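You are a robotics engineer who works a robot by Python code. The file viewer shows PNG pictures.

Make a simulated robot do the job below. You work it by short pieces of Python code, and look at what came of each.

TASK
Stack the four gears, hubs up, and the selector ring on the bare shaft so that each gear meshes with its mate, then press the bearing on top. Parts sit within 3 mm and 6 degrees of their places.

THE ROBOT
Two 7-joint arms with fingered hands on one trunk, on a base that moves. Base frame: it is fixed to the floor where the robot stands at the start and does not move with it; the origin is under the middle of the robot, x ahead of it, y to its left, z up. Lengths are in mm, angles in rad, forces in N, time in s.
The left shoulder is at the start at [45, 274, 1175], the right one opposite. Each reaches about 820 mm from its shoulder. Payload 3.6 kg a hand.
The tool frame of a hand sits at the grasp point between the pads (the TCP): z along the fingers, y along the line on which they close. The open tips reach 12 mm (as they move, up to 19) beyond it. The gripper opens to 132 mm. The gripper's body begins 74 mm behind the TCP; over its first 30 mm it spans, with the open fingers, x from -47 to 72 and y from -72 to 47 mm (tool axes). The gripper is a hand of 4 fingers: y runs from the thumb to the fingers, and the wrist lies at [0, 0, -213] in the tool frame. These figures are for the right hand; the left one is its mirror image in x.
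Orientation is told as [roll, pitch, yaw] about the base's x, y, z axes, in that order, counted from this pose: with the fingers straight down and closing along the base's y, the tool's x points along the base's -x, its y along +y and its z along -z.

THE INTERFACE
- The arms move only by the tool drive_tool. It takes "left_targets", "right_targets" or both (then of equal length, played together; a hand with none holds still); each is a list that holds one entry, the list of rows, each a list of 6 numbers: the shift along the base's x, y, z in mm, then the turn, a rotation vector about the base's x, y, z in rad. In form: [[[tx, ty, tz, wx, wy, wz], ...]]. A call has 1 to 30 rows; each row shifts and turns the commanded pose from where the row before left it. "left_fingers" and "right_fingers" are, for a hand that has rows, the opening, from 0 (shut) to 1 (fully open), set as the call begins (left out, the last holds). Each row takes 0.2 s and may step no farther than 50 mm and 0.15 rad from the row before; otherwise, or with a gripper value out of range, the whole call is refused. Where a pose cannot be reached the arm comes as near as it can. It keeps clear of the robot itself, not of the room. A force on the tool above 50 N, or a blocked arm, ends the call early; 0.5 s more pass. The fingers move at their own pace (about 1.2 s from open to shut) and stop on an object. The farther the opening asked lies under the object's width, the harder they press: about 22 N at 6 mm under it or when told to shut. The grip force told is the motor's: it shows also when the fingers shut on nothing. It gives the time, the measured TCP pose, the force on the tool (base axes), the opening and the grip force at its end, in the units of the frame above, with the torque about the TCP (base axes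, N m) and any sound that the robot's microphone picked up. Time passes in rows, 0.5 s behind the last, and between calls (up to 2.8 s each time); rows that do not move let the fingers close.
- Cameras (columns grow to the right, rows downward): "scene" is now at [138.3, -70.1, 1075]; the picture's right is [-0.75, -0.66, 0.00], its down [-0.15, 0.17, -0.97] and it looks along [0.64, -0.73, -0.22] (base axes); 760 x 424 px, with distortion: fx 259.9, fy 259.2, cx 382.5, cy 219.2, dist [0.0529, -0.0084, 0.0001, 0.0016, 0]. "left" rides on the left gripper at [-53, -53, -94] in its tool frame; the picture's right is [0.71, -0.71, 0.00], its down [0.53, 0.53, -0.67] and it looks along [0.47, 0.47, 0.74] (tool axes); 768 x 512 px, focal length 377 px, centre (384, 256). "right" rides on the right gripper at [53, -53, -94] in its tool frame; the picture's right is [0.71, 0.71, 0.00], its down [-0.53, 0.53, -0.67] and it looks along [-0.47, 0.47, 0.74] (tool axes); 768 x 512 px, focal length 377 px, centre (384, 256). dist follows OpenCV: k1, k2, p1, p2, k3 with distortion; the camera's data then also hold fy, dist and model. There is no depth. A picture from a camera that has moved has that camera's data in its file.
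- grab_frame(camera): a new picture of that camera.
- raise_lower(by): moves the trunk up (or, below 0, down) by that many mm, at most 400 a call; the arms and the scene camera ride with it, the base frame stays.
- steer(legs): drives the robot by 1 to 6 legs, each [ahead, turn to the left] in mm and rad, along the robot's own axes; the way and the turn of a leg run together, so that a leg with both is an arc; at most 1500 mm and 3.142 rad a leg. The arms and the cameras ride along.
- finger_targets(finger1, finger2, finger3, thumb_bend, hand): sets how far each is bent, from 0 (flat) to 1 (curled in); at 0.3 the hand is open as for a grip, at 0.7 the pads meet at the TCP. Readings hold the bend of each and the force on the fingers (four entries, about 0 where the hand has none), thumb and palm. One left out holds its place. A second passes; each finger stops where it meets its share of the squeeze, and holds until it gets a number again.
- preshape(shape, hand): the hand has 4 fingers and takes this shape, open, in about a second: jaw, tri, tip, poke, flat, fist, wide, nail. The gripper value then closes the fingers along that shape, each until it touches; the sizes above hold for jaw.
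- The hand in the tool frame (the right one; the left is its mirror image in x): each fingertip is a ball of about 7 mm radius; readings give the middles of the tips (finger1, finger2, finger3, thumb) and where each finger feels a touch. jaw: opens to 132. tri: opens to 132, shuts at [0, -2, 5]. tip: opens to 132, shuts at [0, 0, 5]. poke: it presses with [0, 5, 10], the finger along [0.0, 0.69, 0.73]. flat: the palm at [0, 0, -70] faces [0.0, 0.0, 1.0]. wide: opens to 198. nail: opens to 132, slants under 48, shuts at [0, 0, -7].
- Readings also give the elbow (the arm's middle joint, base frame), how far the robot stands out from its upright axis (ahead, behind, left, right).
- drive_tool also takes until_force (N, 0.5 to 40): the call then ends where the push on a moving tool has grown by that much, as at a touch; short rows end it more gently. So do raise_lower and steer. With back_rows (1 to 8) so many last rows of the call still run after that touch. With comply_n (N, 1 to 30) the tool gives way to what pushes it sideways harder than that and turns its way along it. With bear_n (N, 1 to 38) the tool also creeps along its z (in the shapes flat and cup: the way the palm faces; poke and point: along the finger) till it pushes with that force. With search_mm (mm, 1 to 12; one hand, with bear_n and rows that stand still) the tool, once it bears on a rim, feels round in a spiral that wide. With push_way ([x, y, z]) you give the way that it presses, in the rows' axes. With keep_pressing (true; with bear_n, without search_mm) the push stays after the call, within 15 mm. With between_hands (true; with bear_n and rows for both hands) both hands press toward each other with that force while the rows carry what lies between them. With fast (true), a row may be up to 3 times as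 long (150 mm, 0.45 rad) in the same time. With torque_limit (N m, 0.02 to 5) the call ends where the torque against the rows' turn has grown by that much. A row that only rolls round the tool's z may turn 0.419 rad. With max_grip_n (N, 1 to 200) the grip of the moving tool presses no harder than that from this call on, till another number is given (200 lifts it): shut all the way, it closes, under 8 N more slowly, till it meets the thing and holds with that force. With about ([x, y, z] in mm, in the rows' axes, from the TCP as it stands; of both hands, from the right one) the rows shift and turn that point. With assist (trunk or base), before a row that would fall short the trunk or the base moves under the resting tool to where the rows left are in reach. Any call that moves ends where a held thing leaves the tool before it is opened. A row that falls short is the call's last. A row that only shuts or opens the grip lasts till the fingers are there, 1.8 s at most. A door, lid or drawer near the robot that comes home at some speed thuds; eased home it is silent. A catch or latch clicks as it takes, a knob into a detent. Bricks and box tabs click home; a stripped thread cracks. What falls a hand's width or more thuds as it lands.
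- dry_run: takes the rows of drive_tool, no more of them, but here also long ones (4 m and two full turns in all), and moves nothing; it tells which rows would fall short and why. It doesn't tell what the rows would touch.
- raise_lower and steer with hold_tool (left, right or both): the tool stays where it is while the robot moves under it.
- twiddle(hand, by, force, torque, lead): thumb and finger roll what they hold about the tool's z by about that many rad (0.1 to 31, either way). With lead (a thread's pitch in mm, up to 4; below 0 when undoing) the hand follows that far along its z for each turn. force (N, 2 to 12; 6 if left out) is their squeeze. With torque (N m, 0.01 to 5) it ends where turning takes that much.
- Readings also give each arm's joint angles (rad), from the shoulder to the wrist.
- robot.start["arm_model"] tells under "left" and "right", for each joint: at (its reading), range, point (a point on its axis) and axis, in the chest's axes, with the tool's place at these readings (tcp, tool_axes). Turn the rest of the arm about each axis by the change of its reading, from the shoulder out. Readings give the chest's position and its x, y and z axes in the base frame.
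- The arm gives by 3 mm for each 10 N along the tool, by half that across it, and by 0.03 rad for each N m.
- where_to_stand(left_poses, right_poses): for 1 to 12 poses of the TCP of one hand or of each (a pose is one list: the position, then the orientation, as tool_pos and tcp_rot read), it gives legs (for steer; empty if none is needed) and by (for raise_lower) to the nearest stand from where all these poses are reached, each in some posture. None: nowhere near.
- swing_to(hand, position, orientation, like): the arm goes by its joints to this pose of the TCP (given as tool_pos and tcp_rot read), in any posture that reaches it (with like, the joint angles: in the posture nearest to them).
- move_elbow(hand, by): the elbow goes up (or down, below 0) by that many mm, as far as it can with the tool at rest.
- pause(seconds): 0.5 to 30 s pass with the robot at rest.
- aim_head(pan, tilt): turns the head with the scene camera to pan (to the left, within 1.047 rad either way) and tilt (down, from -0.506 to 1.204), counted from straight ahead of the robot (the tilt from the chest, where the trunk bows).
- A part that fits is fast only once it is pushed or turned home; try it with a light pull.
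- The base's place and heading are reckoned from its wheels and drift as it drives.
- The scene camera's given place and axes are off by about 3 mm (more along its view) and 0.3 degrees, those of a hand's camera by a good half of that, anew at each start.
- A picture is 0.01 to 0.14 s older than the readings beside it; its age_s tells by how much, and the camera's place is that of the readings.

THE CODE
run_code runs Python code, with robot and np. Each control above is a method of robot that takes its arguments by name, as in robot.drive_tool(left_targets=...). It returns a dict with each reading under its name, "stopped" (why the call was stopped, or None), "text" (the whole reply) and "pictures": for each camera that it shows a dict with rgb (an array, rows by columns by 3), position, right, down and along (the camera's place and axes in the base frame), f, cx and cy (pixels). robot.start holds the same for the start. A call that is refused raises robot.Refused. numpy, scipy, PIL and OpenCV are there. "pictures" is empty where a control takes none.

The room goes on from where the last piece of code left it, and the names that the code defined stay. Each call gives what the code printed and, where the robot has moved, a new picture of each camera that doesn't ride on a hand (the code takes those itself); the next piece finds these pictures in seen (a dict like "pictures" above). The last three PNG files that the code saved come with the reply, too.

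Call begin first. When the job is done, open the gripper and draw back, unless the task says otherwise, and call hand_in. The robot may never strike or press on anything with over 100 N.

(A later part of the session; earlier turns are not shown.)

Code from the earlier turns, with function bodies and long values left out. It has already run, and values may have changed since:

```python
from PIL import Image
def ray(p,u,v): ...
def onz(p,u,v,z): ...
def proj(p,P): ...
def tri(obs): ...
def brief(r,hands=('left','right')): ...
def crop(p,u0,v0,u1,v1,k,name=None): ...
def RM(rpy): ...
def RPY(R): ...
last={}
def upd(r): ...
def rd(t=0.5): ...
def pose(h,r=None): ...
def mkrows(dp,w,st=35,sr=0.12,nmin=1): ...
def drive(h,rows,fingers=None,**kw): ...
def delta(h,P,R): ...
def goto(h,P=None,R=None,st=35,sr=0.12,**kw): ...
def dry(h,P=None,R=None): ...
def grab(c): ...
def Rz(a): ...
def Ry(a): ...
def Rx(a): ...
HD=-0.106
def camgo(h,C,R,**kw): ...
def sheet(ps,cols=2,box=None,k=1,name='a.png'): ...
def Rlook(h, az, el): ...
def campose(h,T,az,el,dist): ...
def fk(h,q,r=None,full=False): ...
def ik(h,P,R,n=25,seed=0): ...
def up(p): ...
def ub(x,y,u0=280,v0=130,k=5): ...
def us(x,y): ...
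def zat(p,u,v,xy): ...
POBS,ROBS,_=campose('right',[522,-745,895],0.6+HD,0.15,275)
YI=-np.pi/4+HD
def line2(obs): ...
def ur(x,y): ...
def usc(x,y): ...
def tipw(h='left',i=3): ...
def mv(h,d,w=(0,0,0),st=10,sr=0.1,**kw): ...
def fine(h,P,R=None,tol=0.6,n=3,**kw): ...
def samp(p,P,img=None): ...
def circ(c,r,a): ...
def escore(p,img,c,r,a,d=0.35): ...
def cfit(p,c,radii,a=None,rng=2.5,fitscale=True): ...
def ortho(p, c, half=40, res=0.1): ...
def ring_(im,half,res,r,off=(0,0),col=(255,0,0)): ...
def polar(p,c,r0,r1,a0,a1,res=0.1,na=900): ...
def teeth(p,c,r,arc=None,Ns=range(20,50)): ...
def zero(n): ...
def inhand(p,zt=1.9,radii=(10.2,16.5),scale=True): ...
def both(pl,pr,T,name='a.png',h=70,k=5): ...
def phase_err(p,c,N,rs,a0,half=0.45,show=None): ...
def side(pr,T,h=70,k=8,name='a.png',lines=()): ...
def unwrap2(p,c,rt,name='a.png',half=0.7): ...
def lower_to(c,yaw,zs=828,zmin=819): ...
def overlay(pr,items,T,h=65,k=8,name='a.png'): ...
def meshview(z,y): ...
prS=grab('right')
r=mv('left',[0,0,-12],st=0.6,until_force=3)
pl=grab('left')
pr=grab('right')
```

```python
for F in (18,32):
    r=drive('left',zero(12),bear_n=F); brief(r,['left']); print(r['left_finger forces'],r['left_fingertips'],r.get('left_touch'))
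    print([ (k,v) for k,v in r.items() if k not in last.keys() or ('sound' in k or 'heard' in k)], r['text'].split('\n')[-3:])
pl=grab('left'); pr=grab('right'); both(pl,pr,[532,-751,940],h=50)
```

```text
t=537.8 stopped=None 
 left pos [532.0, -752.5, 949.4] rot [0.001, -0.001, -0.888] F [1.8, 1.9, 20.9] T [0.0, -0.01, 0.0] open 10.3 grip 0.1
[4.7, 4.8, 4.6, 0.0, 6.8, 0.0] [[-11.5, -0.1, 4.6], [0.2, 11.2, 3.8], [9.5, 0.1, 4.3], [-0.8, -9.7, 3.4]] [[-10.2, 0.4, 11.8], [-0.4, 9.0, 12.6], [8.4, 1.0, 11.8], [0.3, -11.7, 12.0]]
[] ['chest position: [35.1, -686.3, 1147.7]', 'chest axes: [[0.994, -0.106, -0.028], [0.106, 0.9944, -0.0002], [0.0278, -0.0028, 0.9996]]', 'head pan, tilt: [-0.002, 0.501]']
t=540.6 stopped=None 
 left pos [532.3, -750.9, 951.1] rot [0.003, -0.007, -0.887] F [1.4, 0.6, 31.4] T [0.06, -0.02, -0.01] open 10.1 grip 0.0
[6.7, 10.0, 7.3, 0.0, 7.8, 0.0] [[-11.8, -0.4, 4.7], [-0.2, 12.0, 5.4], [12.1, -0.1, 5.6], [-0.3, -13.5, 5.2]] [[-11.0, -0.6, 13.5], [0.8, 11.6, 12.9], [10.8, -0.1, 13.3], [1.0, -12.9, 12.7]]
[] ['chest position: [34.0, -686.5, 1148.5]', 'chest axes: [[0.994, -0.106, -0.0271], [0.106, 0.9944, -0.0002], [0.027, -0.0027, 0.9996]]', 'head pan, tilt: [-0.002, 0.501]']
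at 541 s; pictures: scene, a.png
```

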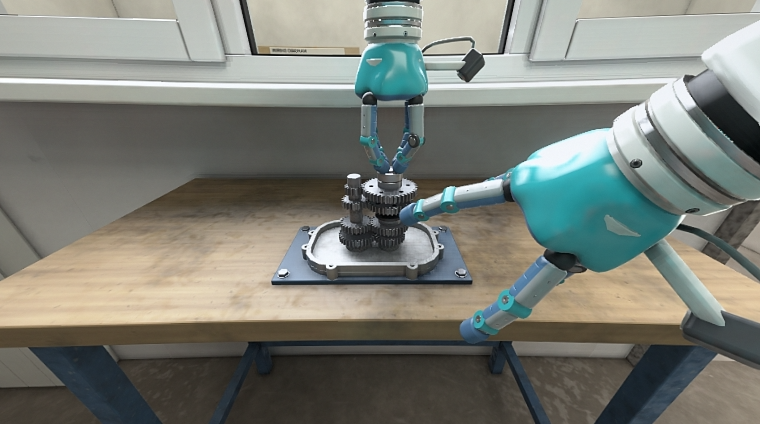

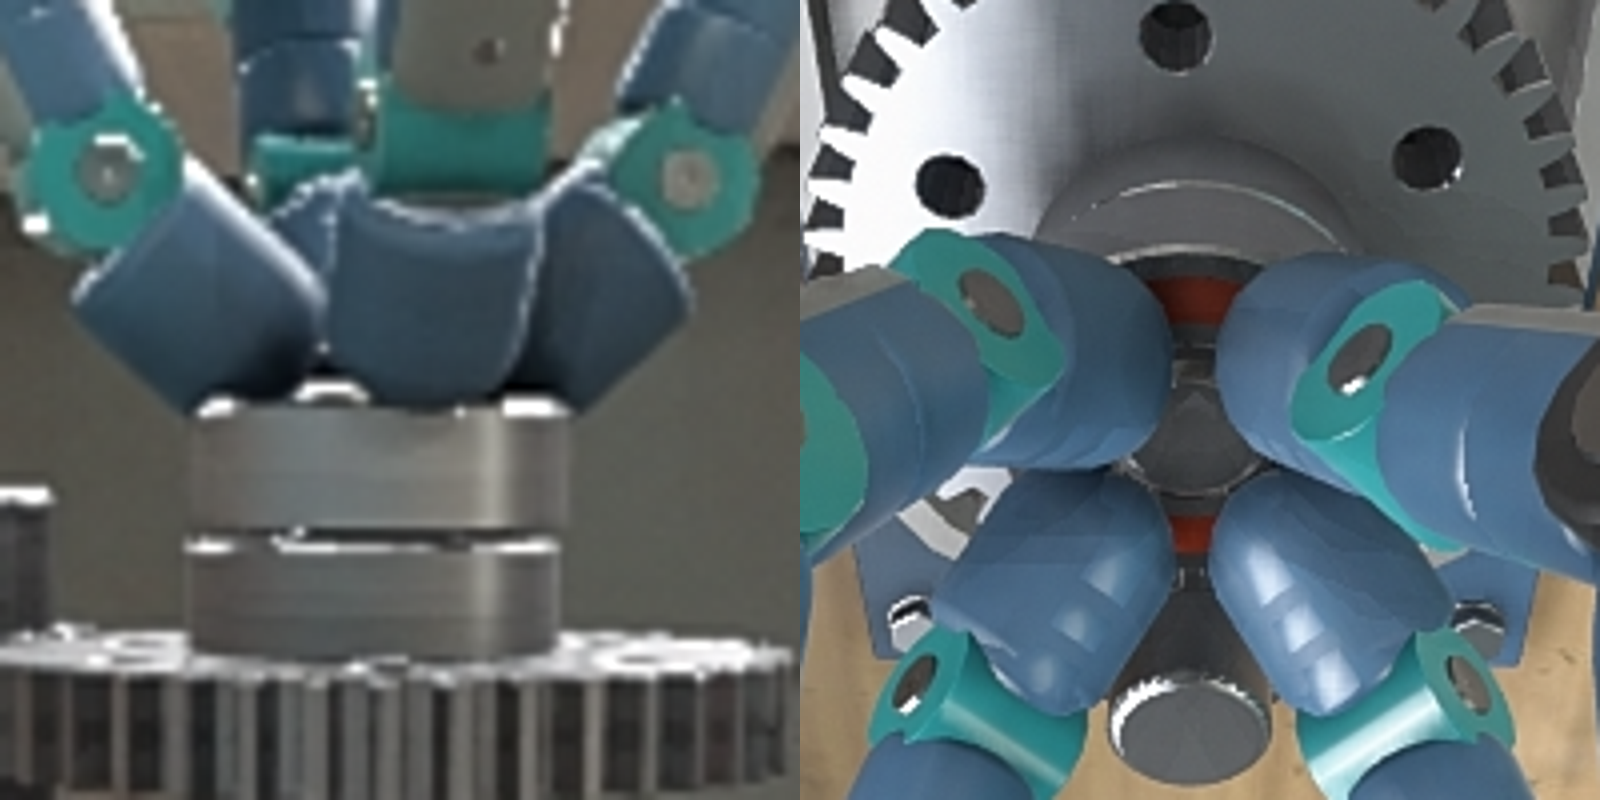

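```python
r=mv('left',[0,0,18],st=2); brief(r,['left'])
r=drive('left',zero(3),fingers=0.36)
r=fine('left',[532,-751.3,948],RM([0,0,YI]),st=3,tol=0.8)
p,_=pose('left'); r=mv('left',[532-p[0],-751.3-p[1],938-p[2]],st=1,until_force=3); brief(r,['left'])
r=drive('left',zero(9),fingers=0.0,max_grip_n=15); brief(r,['left']); print(r['left_finger forces'])
prA=grab('right')
r=drive('left',[[0,0,0.4,0,0,0]]*9+zero(3),until_force=4); brief(r,['left']); print(r.get('left_mean force'))
prB=grab('right')
Image.fromarray(np.hstack([side(p,[532,-751,932],h=35,k=11,name=None) for p in (prA,prB)])).save('a.png')
```

```text
t=542.9 stopped=None 
 left pos [531.2, -750.7, 951.8] rot [0.0, 0.004, -0.886] F [0.4, -0.7, 3.7] T [-0.06, -0.01, -0.03] open 11.6 grip 0.1
t=548.7 stopped=None 
 left pos [531.3, -750.5, 938.0] rot [0.001, 0.007, -0.891] F [0.5, 0.3, -0.1] T [0.03, -0.01, -0.01] open 47.1 grip 0.1
t=551.3 stopped=None 
 left pos [531.8, -750.9, 938.2] rot [0.001, 0.006, -0.89] F [-0.1, -1.2, 0.1] T [-0.06, -0.02, 0.03] open 28.5 grip 14.9
[14.8, 13.8, 12.4, 0.1, 14.0, 0.0]
STOP stopped in row 5 (left hand): the force on the tool changed by as much as was asked; the commanded pose now lies on the row's line, as far along as the tool got
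t=552.9 stopped=stopped in row 5 (left hand): the force on the tool changed by as much as was asked; the commanded pose now lies on the row's line, as far along as the tool got 
 left pos [531.8, -751.0, 938.3] rot [0.001, 0.006, -0.89] F [-0.3, -0.4, -0.7] T [0.01, -0.03, 0.09] open 28.8 grip 14.8
None
at 553 s; pictures: scene, a.png
```

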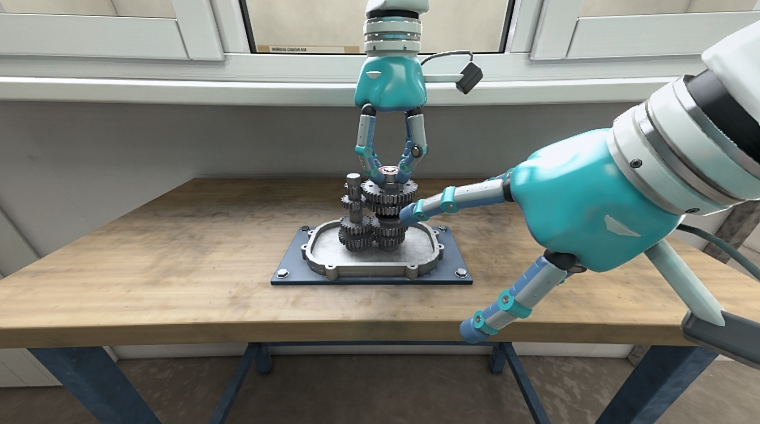

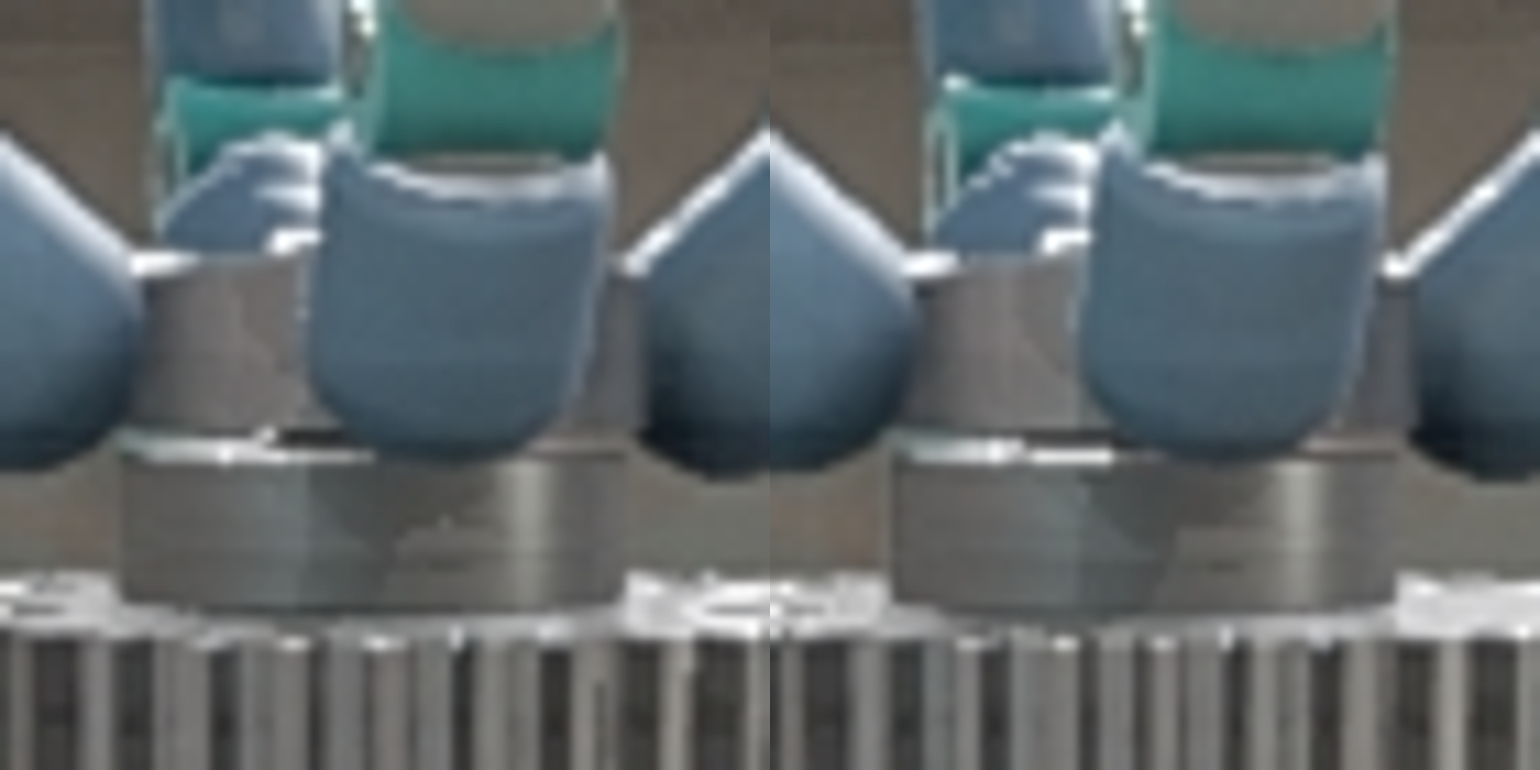

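```python
r=drive('left',zero(3),fingers=0.40)
r=mv('left',[0,0,20],st=4,until_force=5); r=mv('left',[0,0,25],st=10); brief(r,['left'])
p=meshview(915.5,-715); pTop=p
Image.fromarray(ortho(p,[533,-740,915.5],55,.1)).save('b.png')
```

```text
t=556.9 stopped=None 
 left pos [531.6, -751.0, 981.1] rot [0.002, 0.006, -0.892] F [0.4, -0.8, -0.4] T [0.0, 0.02, 0.02] open 52.2 grip 0.1
at 561 s; pictures: scene, a.png, b.png
```

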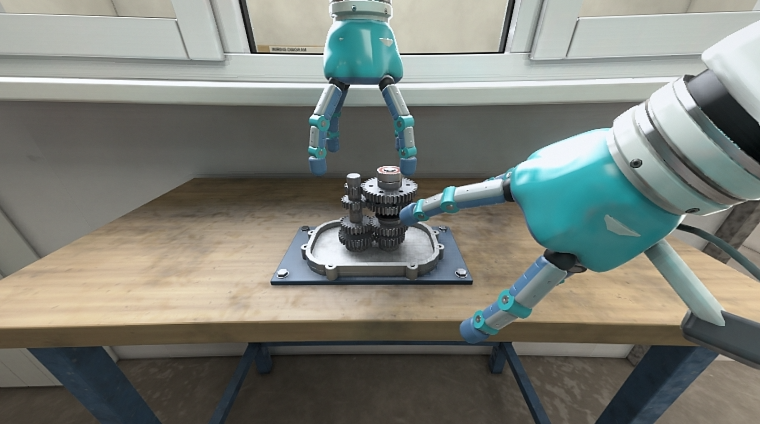

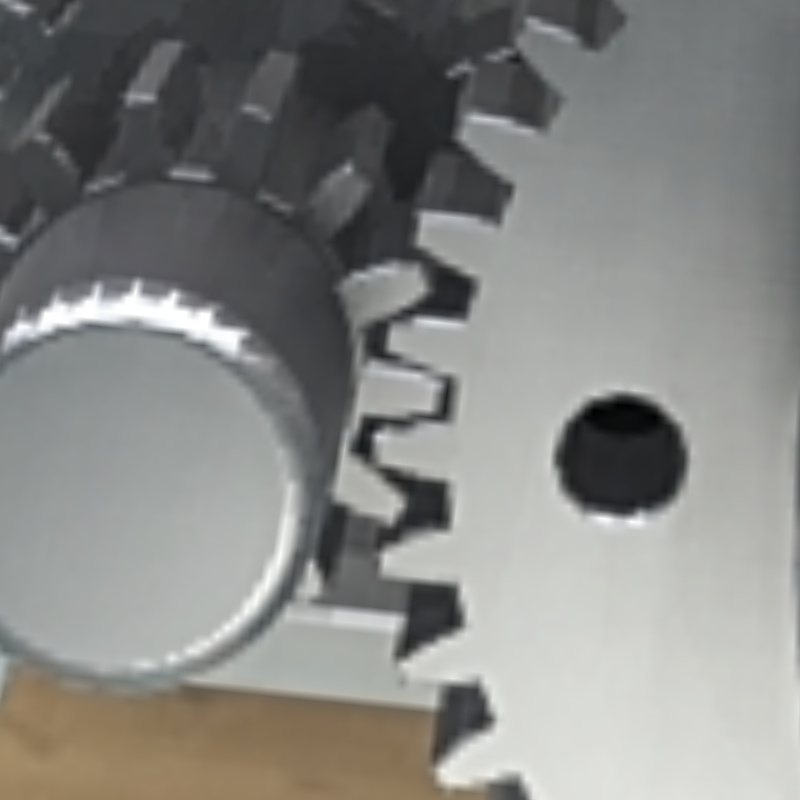

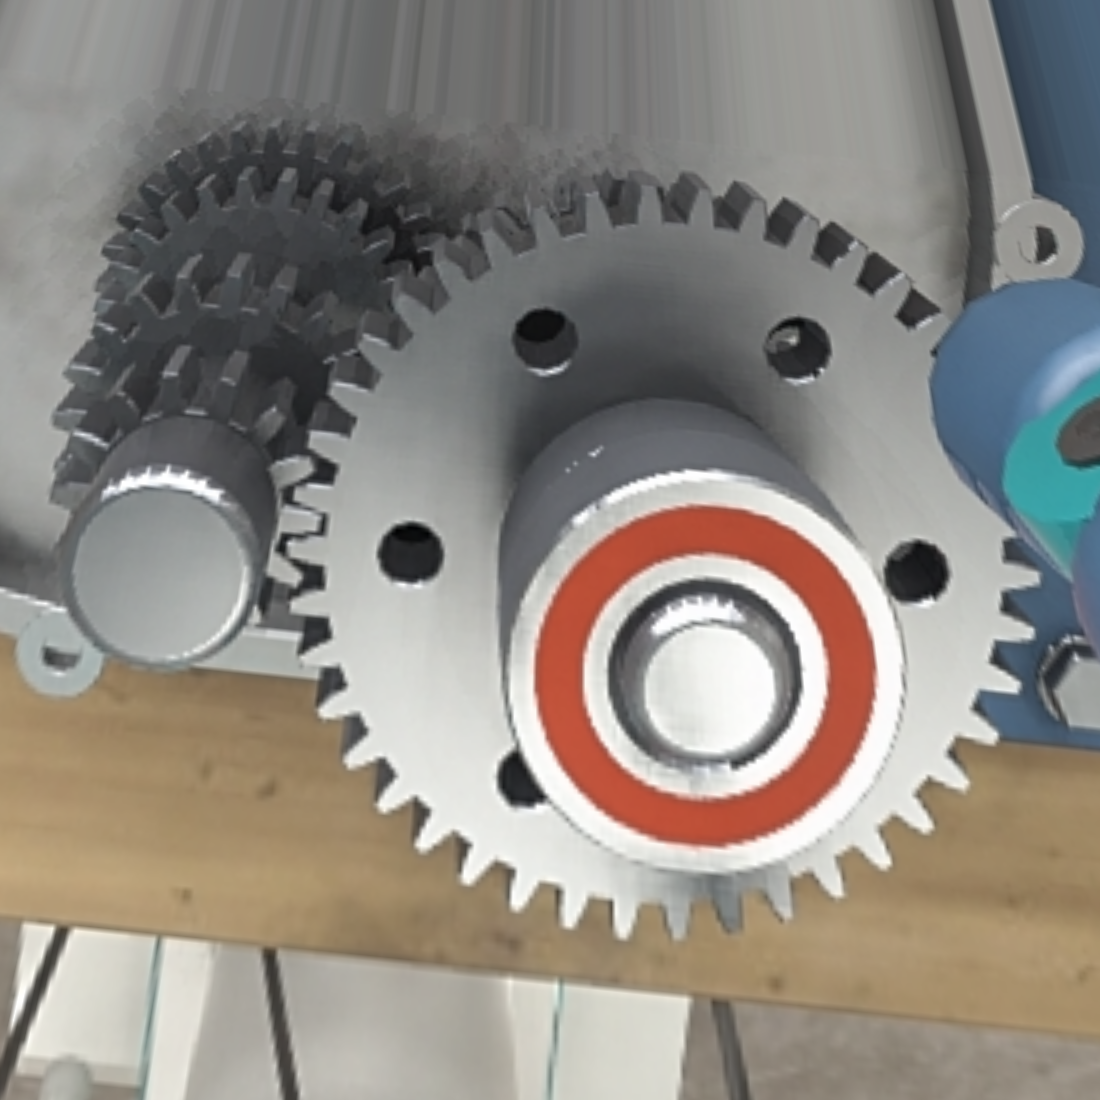

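```python
goto('left',[515,-715,1000],None); goto('left',[480,-450,1030],RM([0,0,-0.2]),st=30,fingers=1.0)
fv=[]
for T,el in (([534,-728,880],0.33),([534,-728,855],0.36)):
    P,R,C=campose('right',T,0.03+HD,el,222); t=dry('right',P,R); print(P,C,t)
```

```text
[ 435.515 -720.501  906.211] [ 324.623 -712.057  951.881] every row is in reach
right fingertips at the last pose, as now bent (base frame): [[397.0, -666.0, 877.0], [486.0, -673.0, 926.0], [478.0, -774.0, 926.0], [389.0, -768.0, 877.0]]
[ 436.343 -720.564  884.162] [ 326.867 -712.228  933.147] every row is in reach
right fingertips at the last pose, as now bent (base frame): [[397.0, -666.0, 856.0], [487.0, -673.0, 903.0], [480.0, -775.0, 903.0], [389.0, -768.0, 856.0]]
at 564 s; pictures: scene
```

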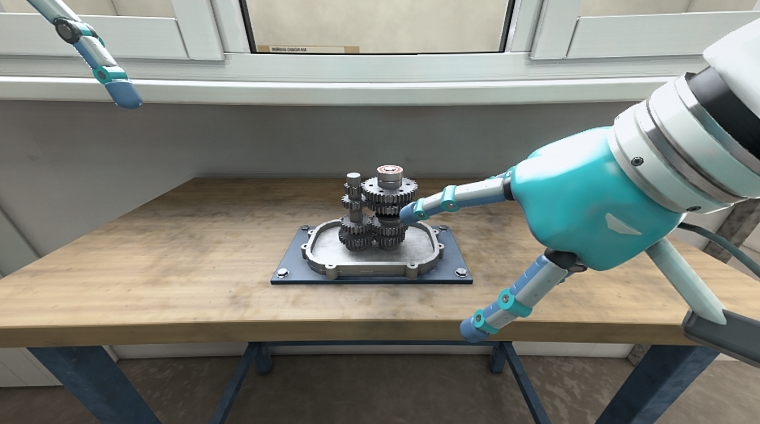

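```python
P,R,C=campose('right',[534,-728,880],0.03+HD,0.33,222)
r=goto('right',P-np.array([25,0,0]),R,st=12,sr=0.06)
r=goto('right',P,R,st=5,until_force=4); rd(); brief(last,['right']); f1=grab('right')
side(f1,[534,-735,885],h=110,k=6,name='a.png')
outs=[]
for z,y in ((897.5,-718.5),(861,-723),(841,-727.5)):
    im=ortho(f1,[534.5,y,z],22,.08); outs.append((255*(im/255.)**0.6).astype(np.uint8))
sheet(outs,cols=3,name='b.png')
```

```text
t=568.7 stopped=None 
 right pos [435.2, -720.5, 904.3] rot [0.379, -0.353, -0.924] F [-0.5, 0.5, 0.5] T [0.0, -0.02, 0.02] open 131.9 grip 0.1
at 569 s; pictures: scene, a.png, b.png
```

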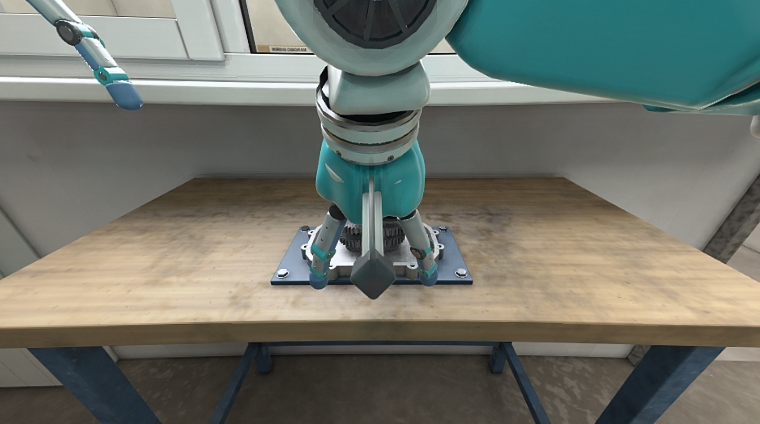

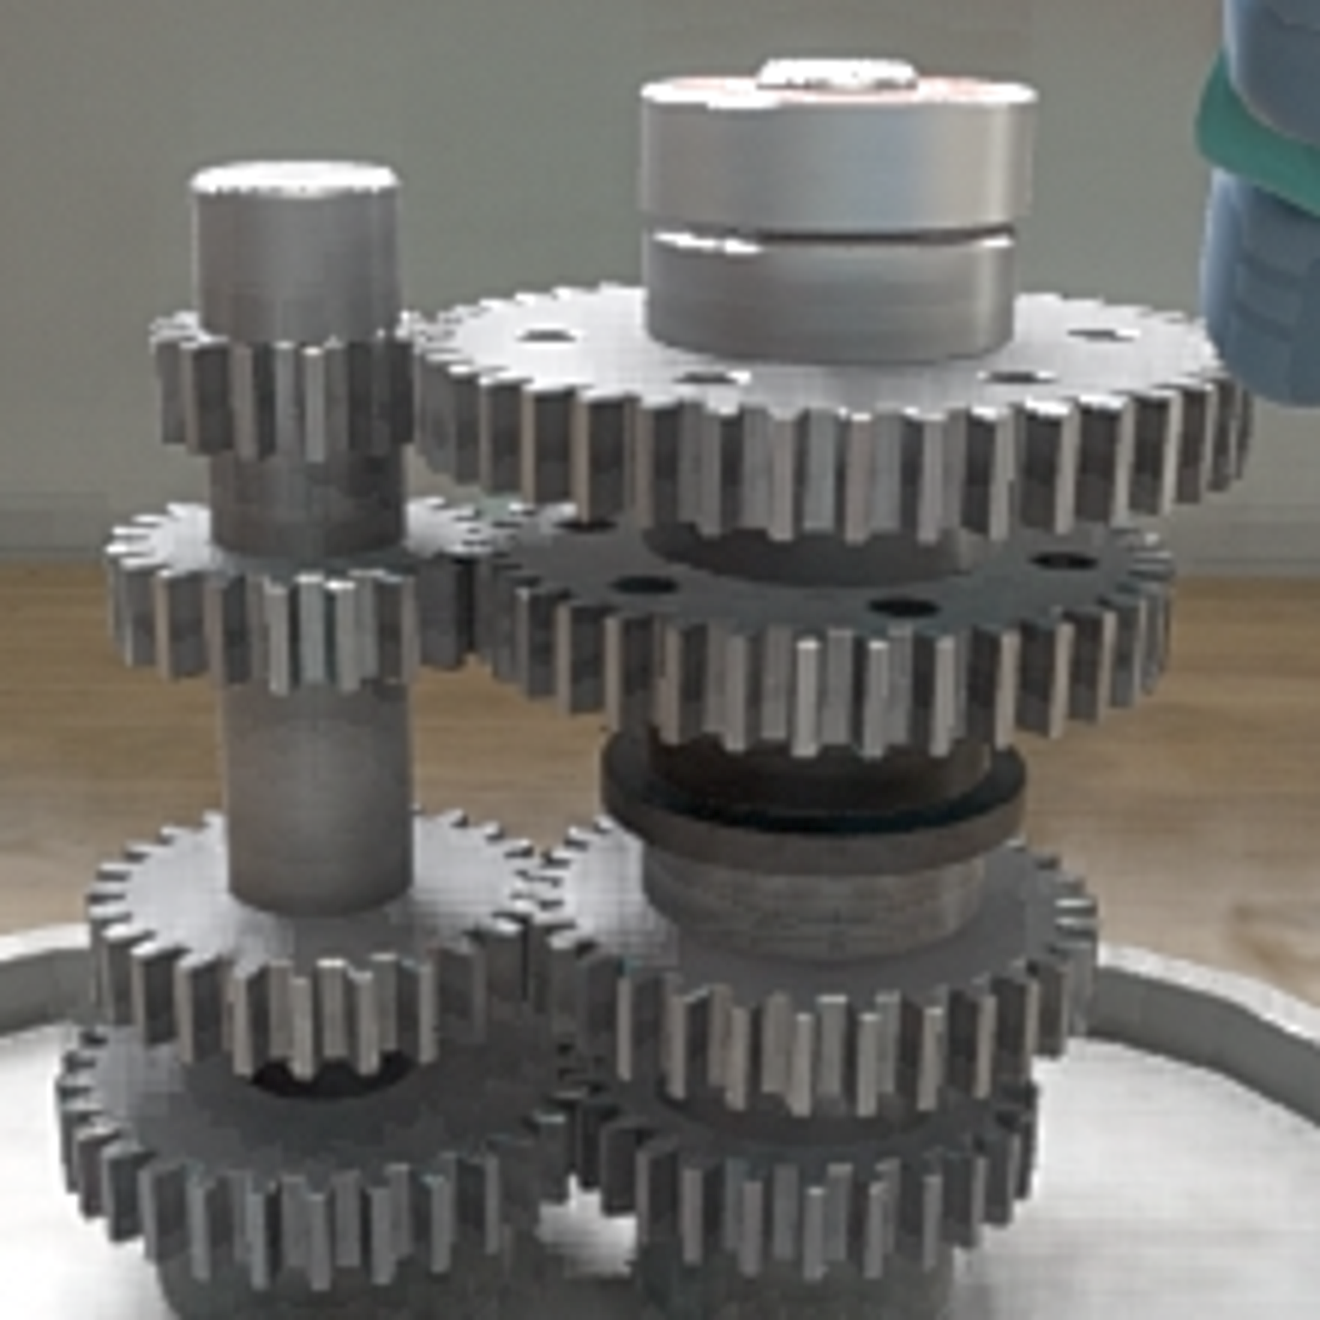

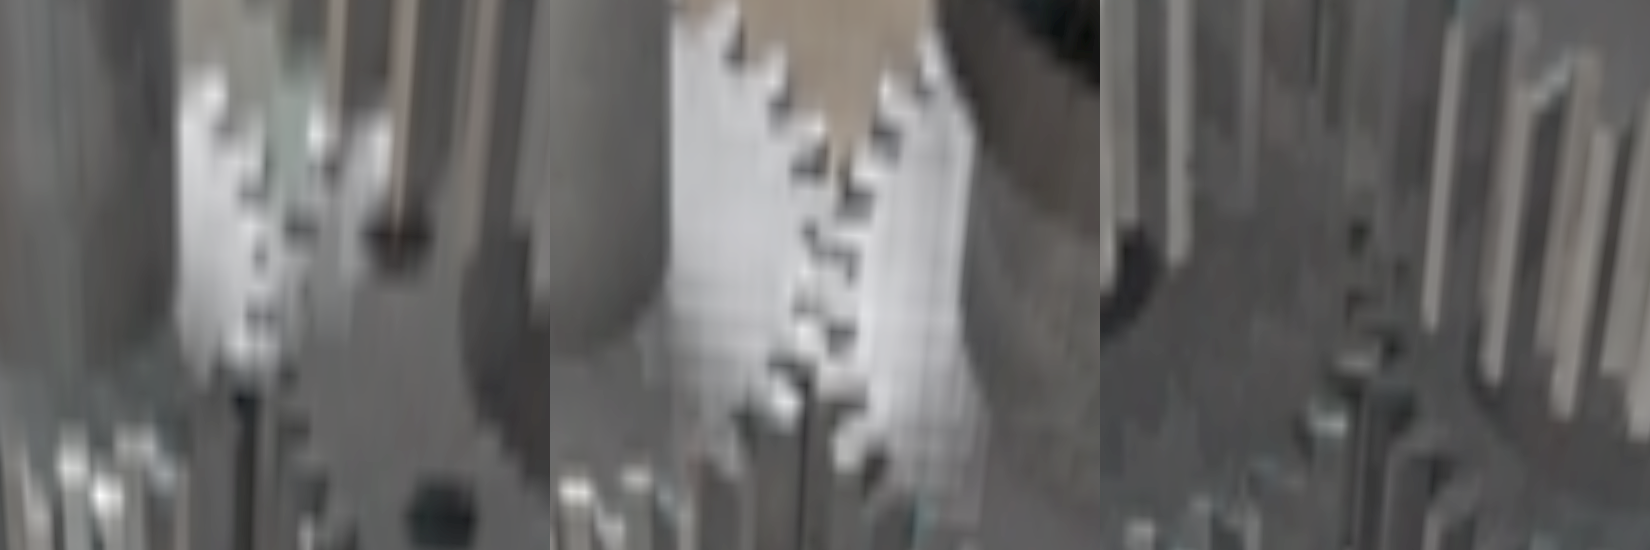

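```python
r=mv('right',[-30,3,10],st=8)
r=goto('right',POBS+np.array([-5,-60,60]),ROBS,st=15,sr=0.06)
r=goto('right',POBS+np.array([0,-140,110]),ROBS,st=25)
rd(2); brief(last)
ps=grab('scene'); crop(ps,300,150,450,290,7,'a.png');
```

```text
t=575.4 stopped=None 
 left pos [476.9, -449.4, 1029.0] rot [-0.005, 0.0, -0.199] F [0.3, 0.1, 0.1] T [0.0, -0.04, 0.01] open 131.1 grip 0.1 
 right pos [387.3, -854.5, 965.1] rot [0.499, -0.44, -0.499] F [0.6, -0.2, -0.2] T [-0.01, 0.03, -0.02] open 131.9 grip 0.1
at 575 s; pictures: scene, a.png
```

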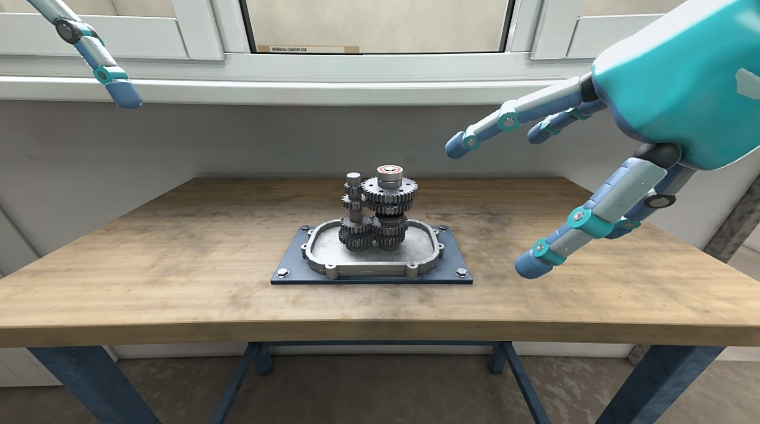

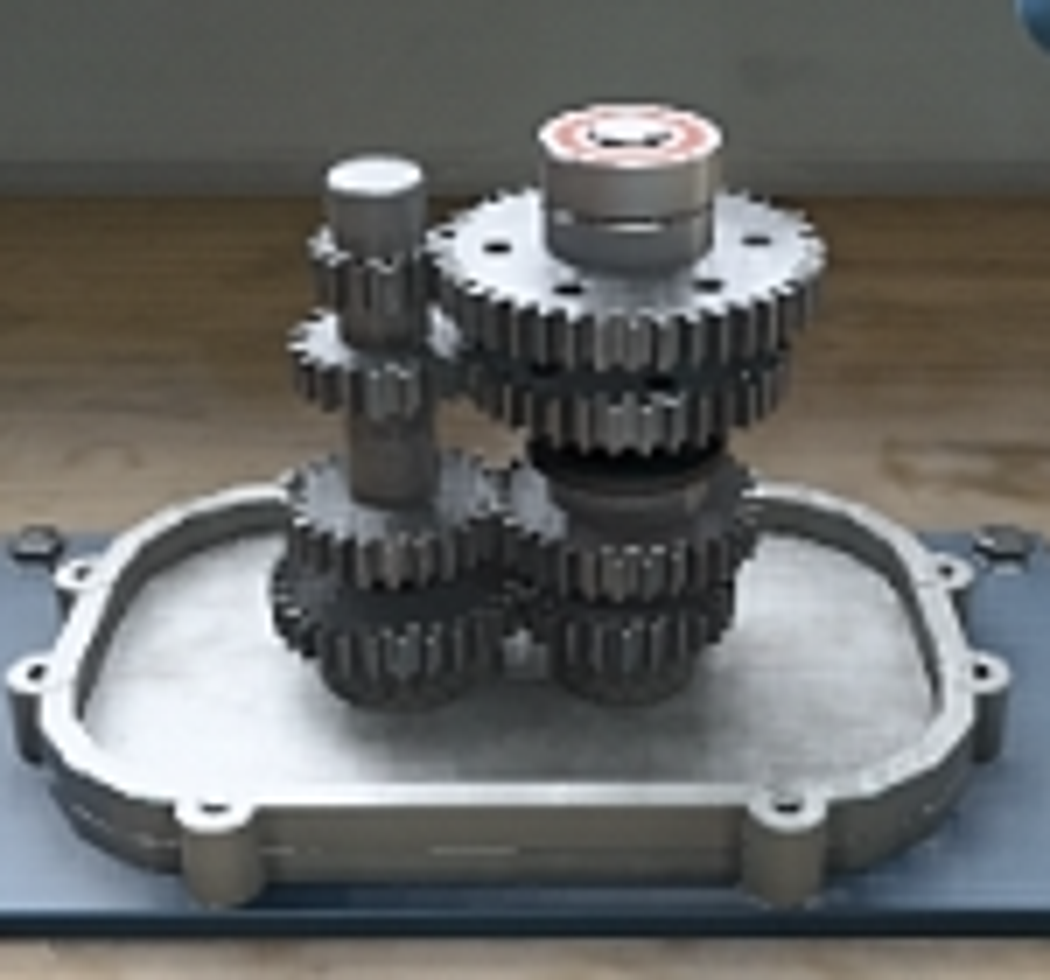

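Request:
hand_in()

```text
Handed in.
```

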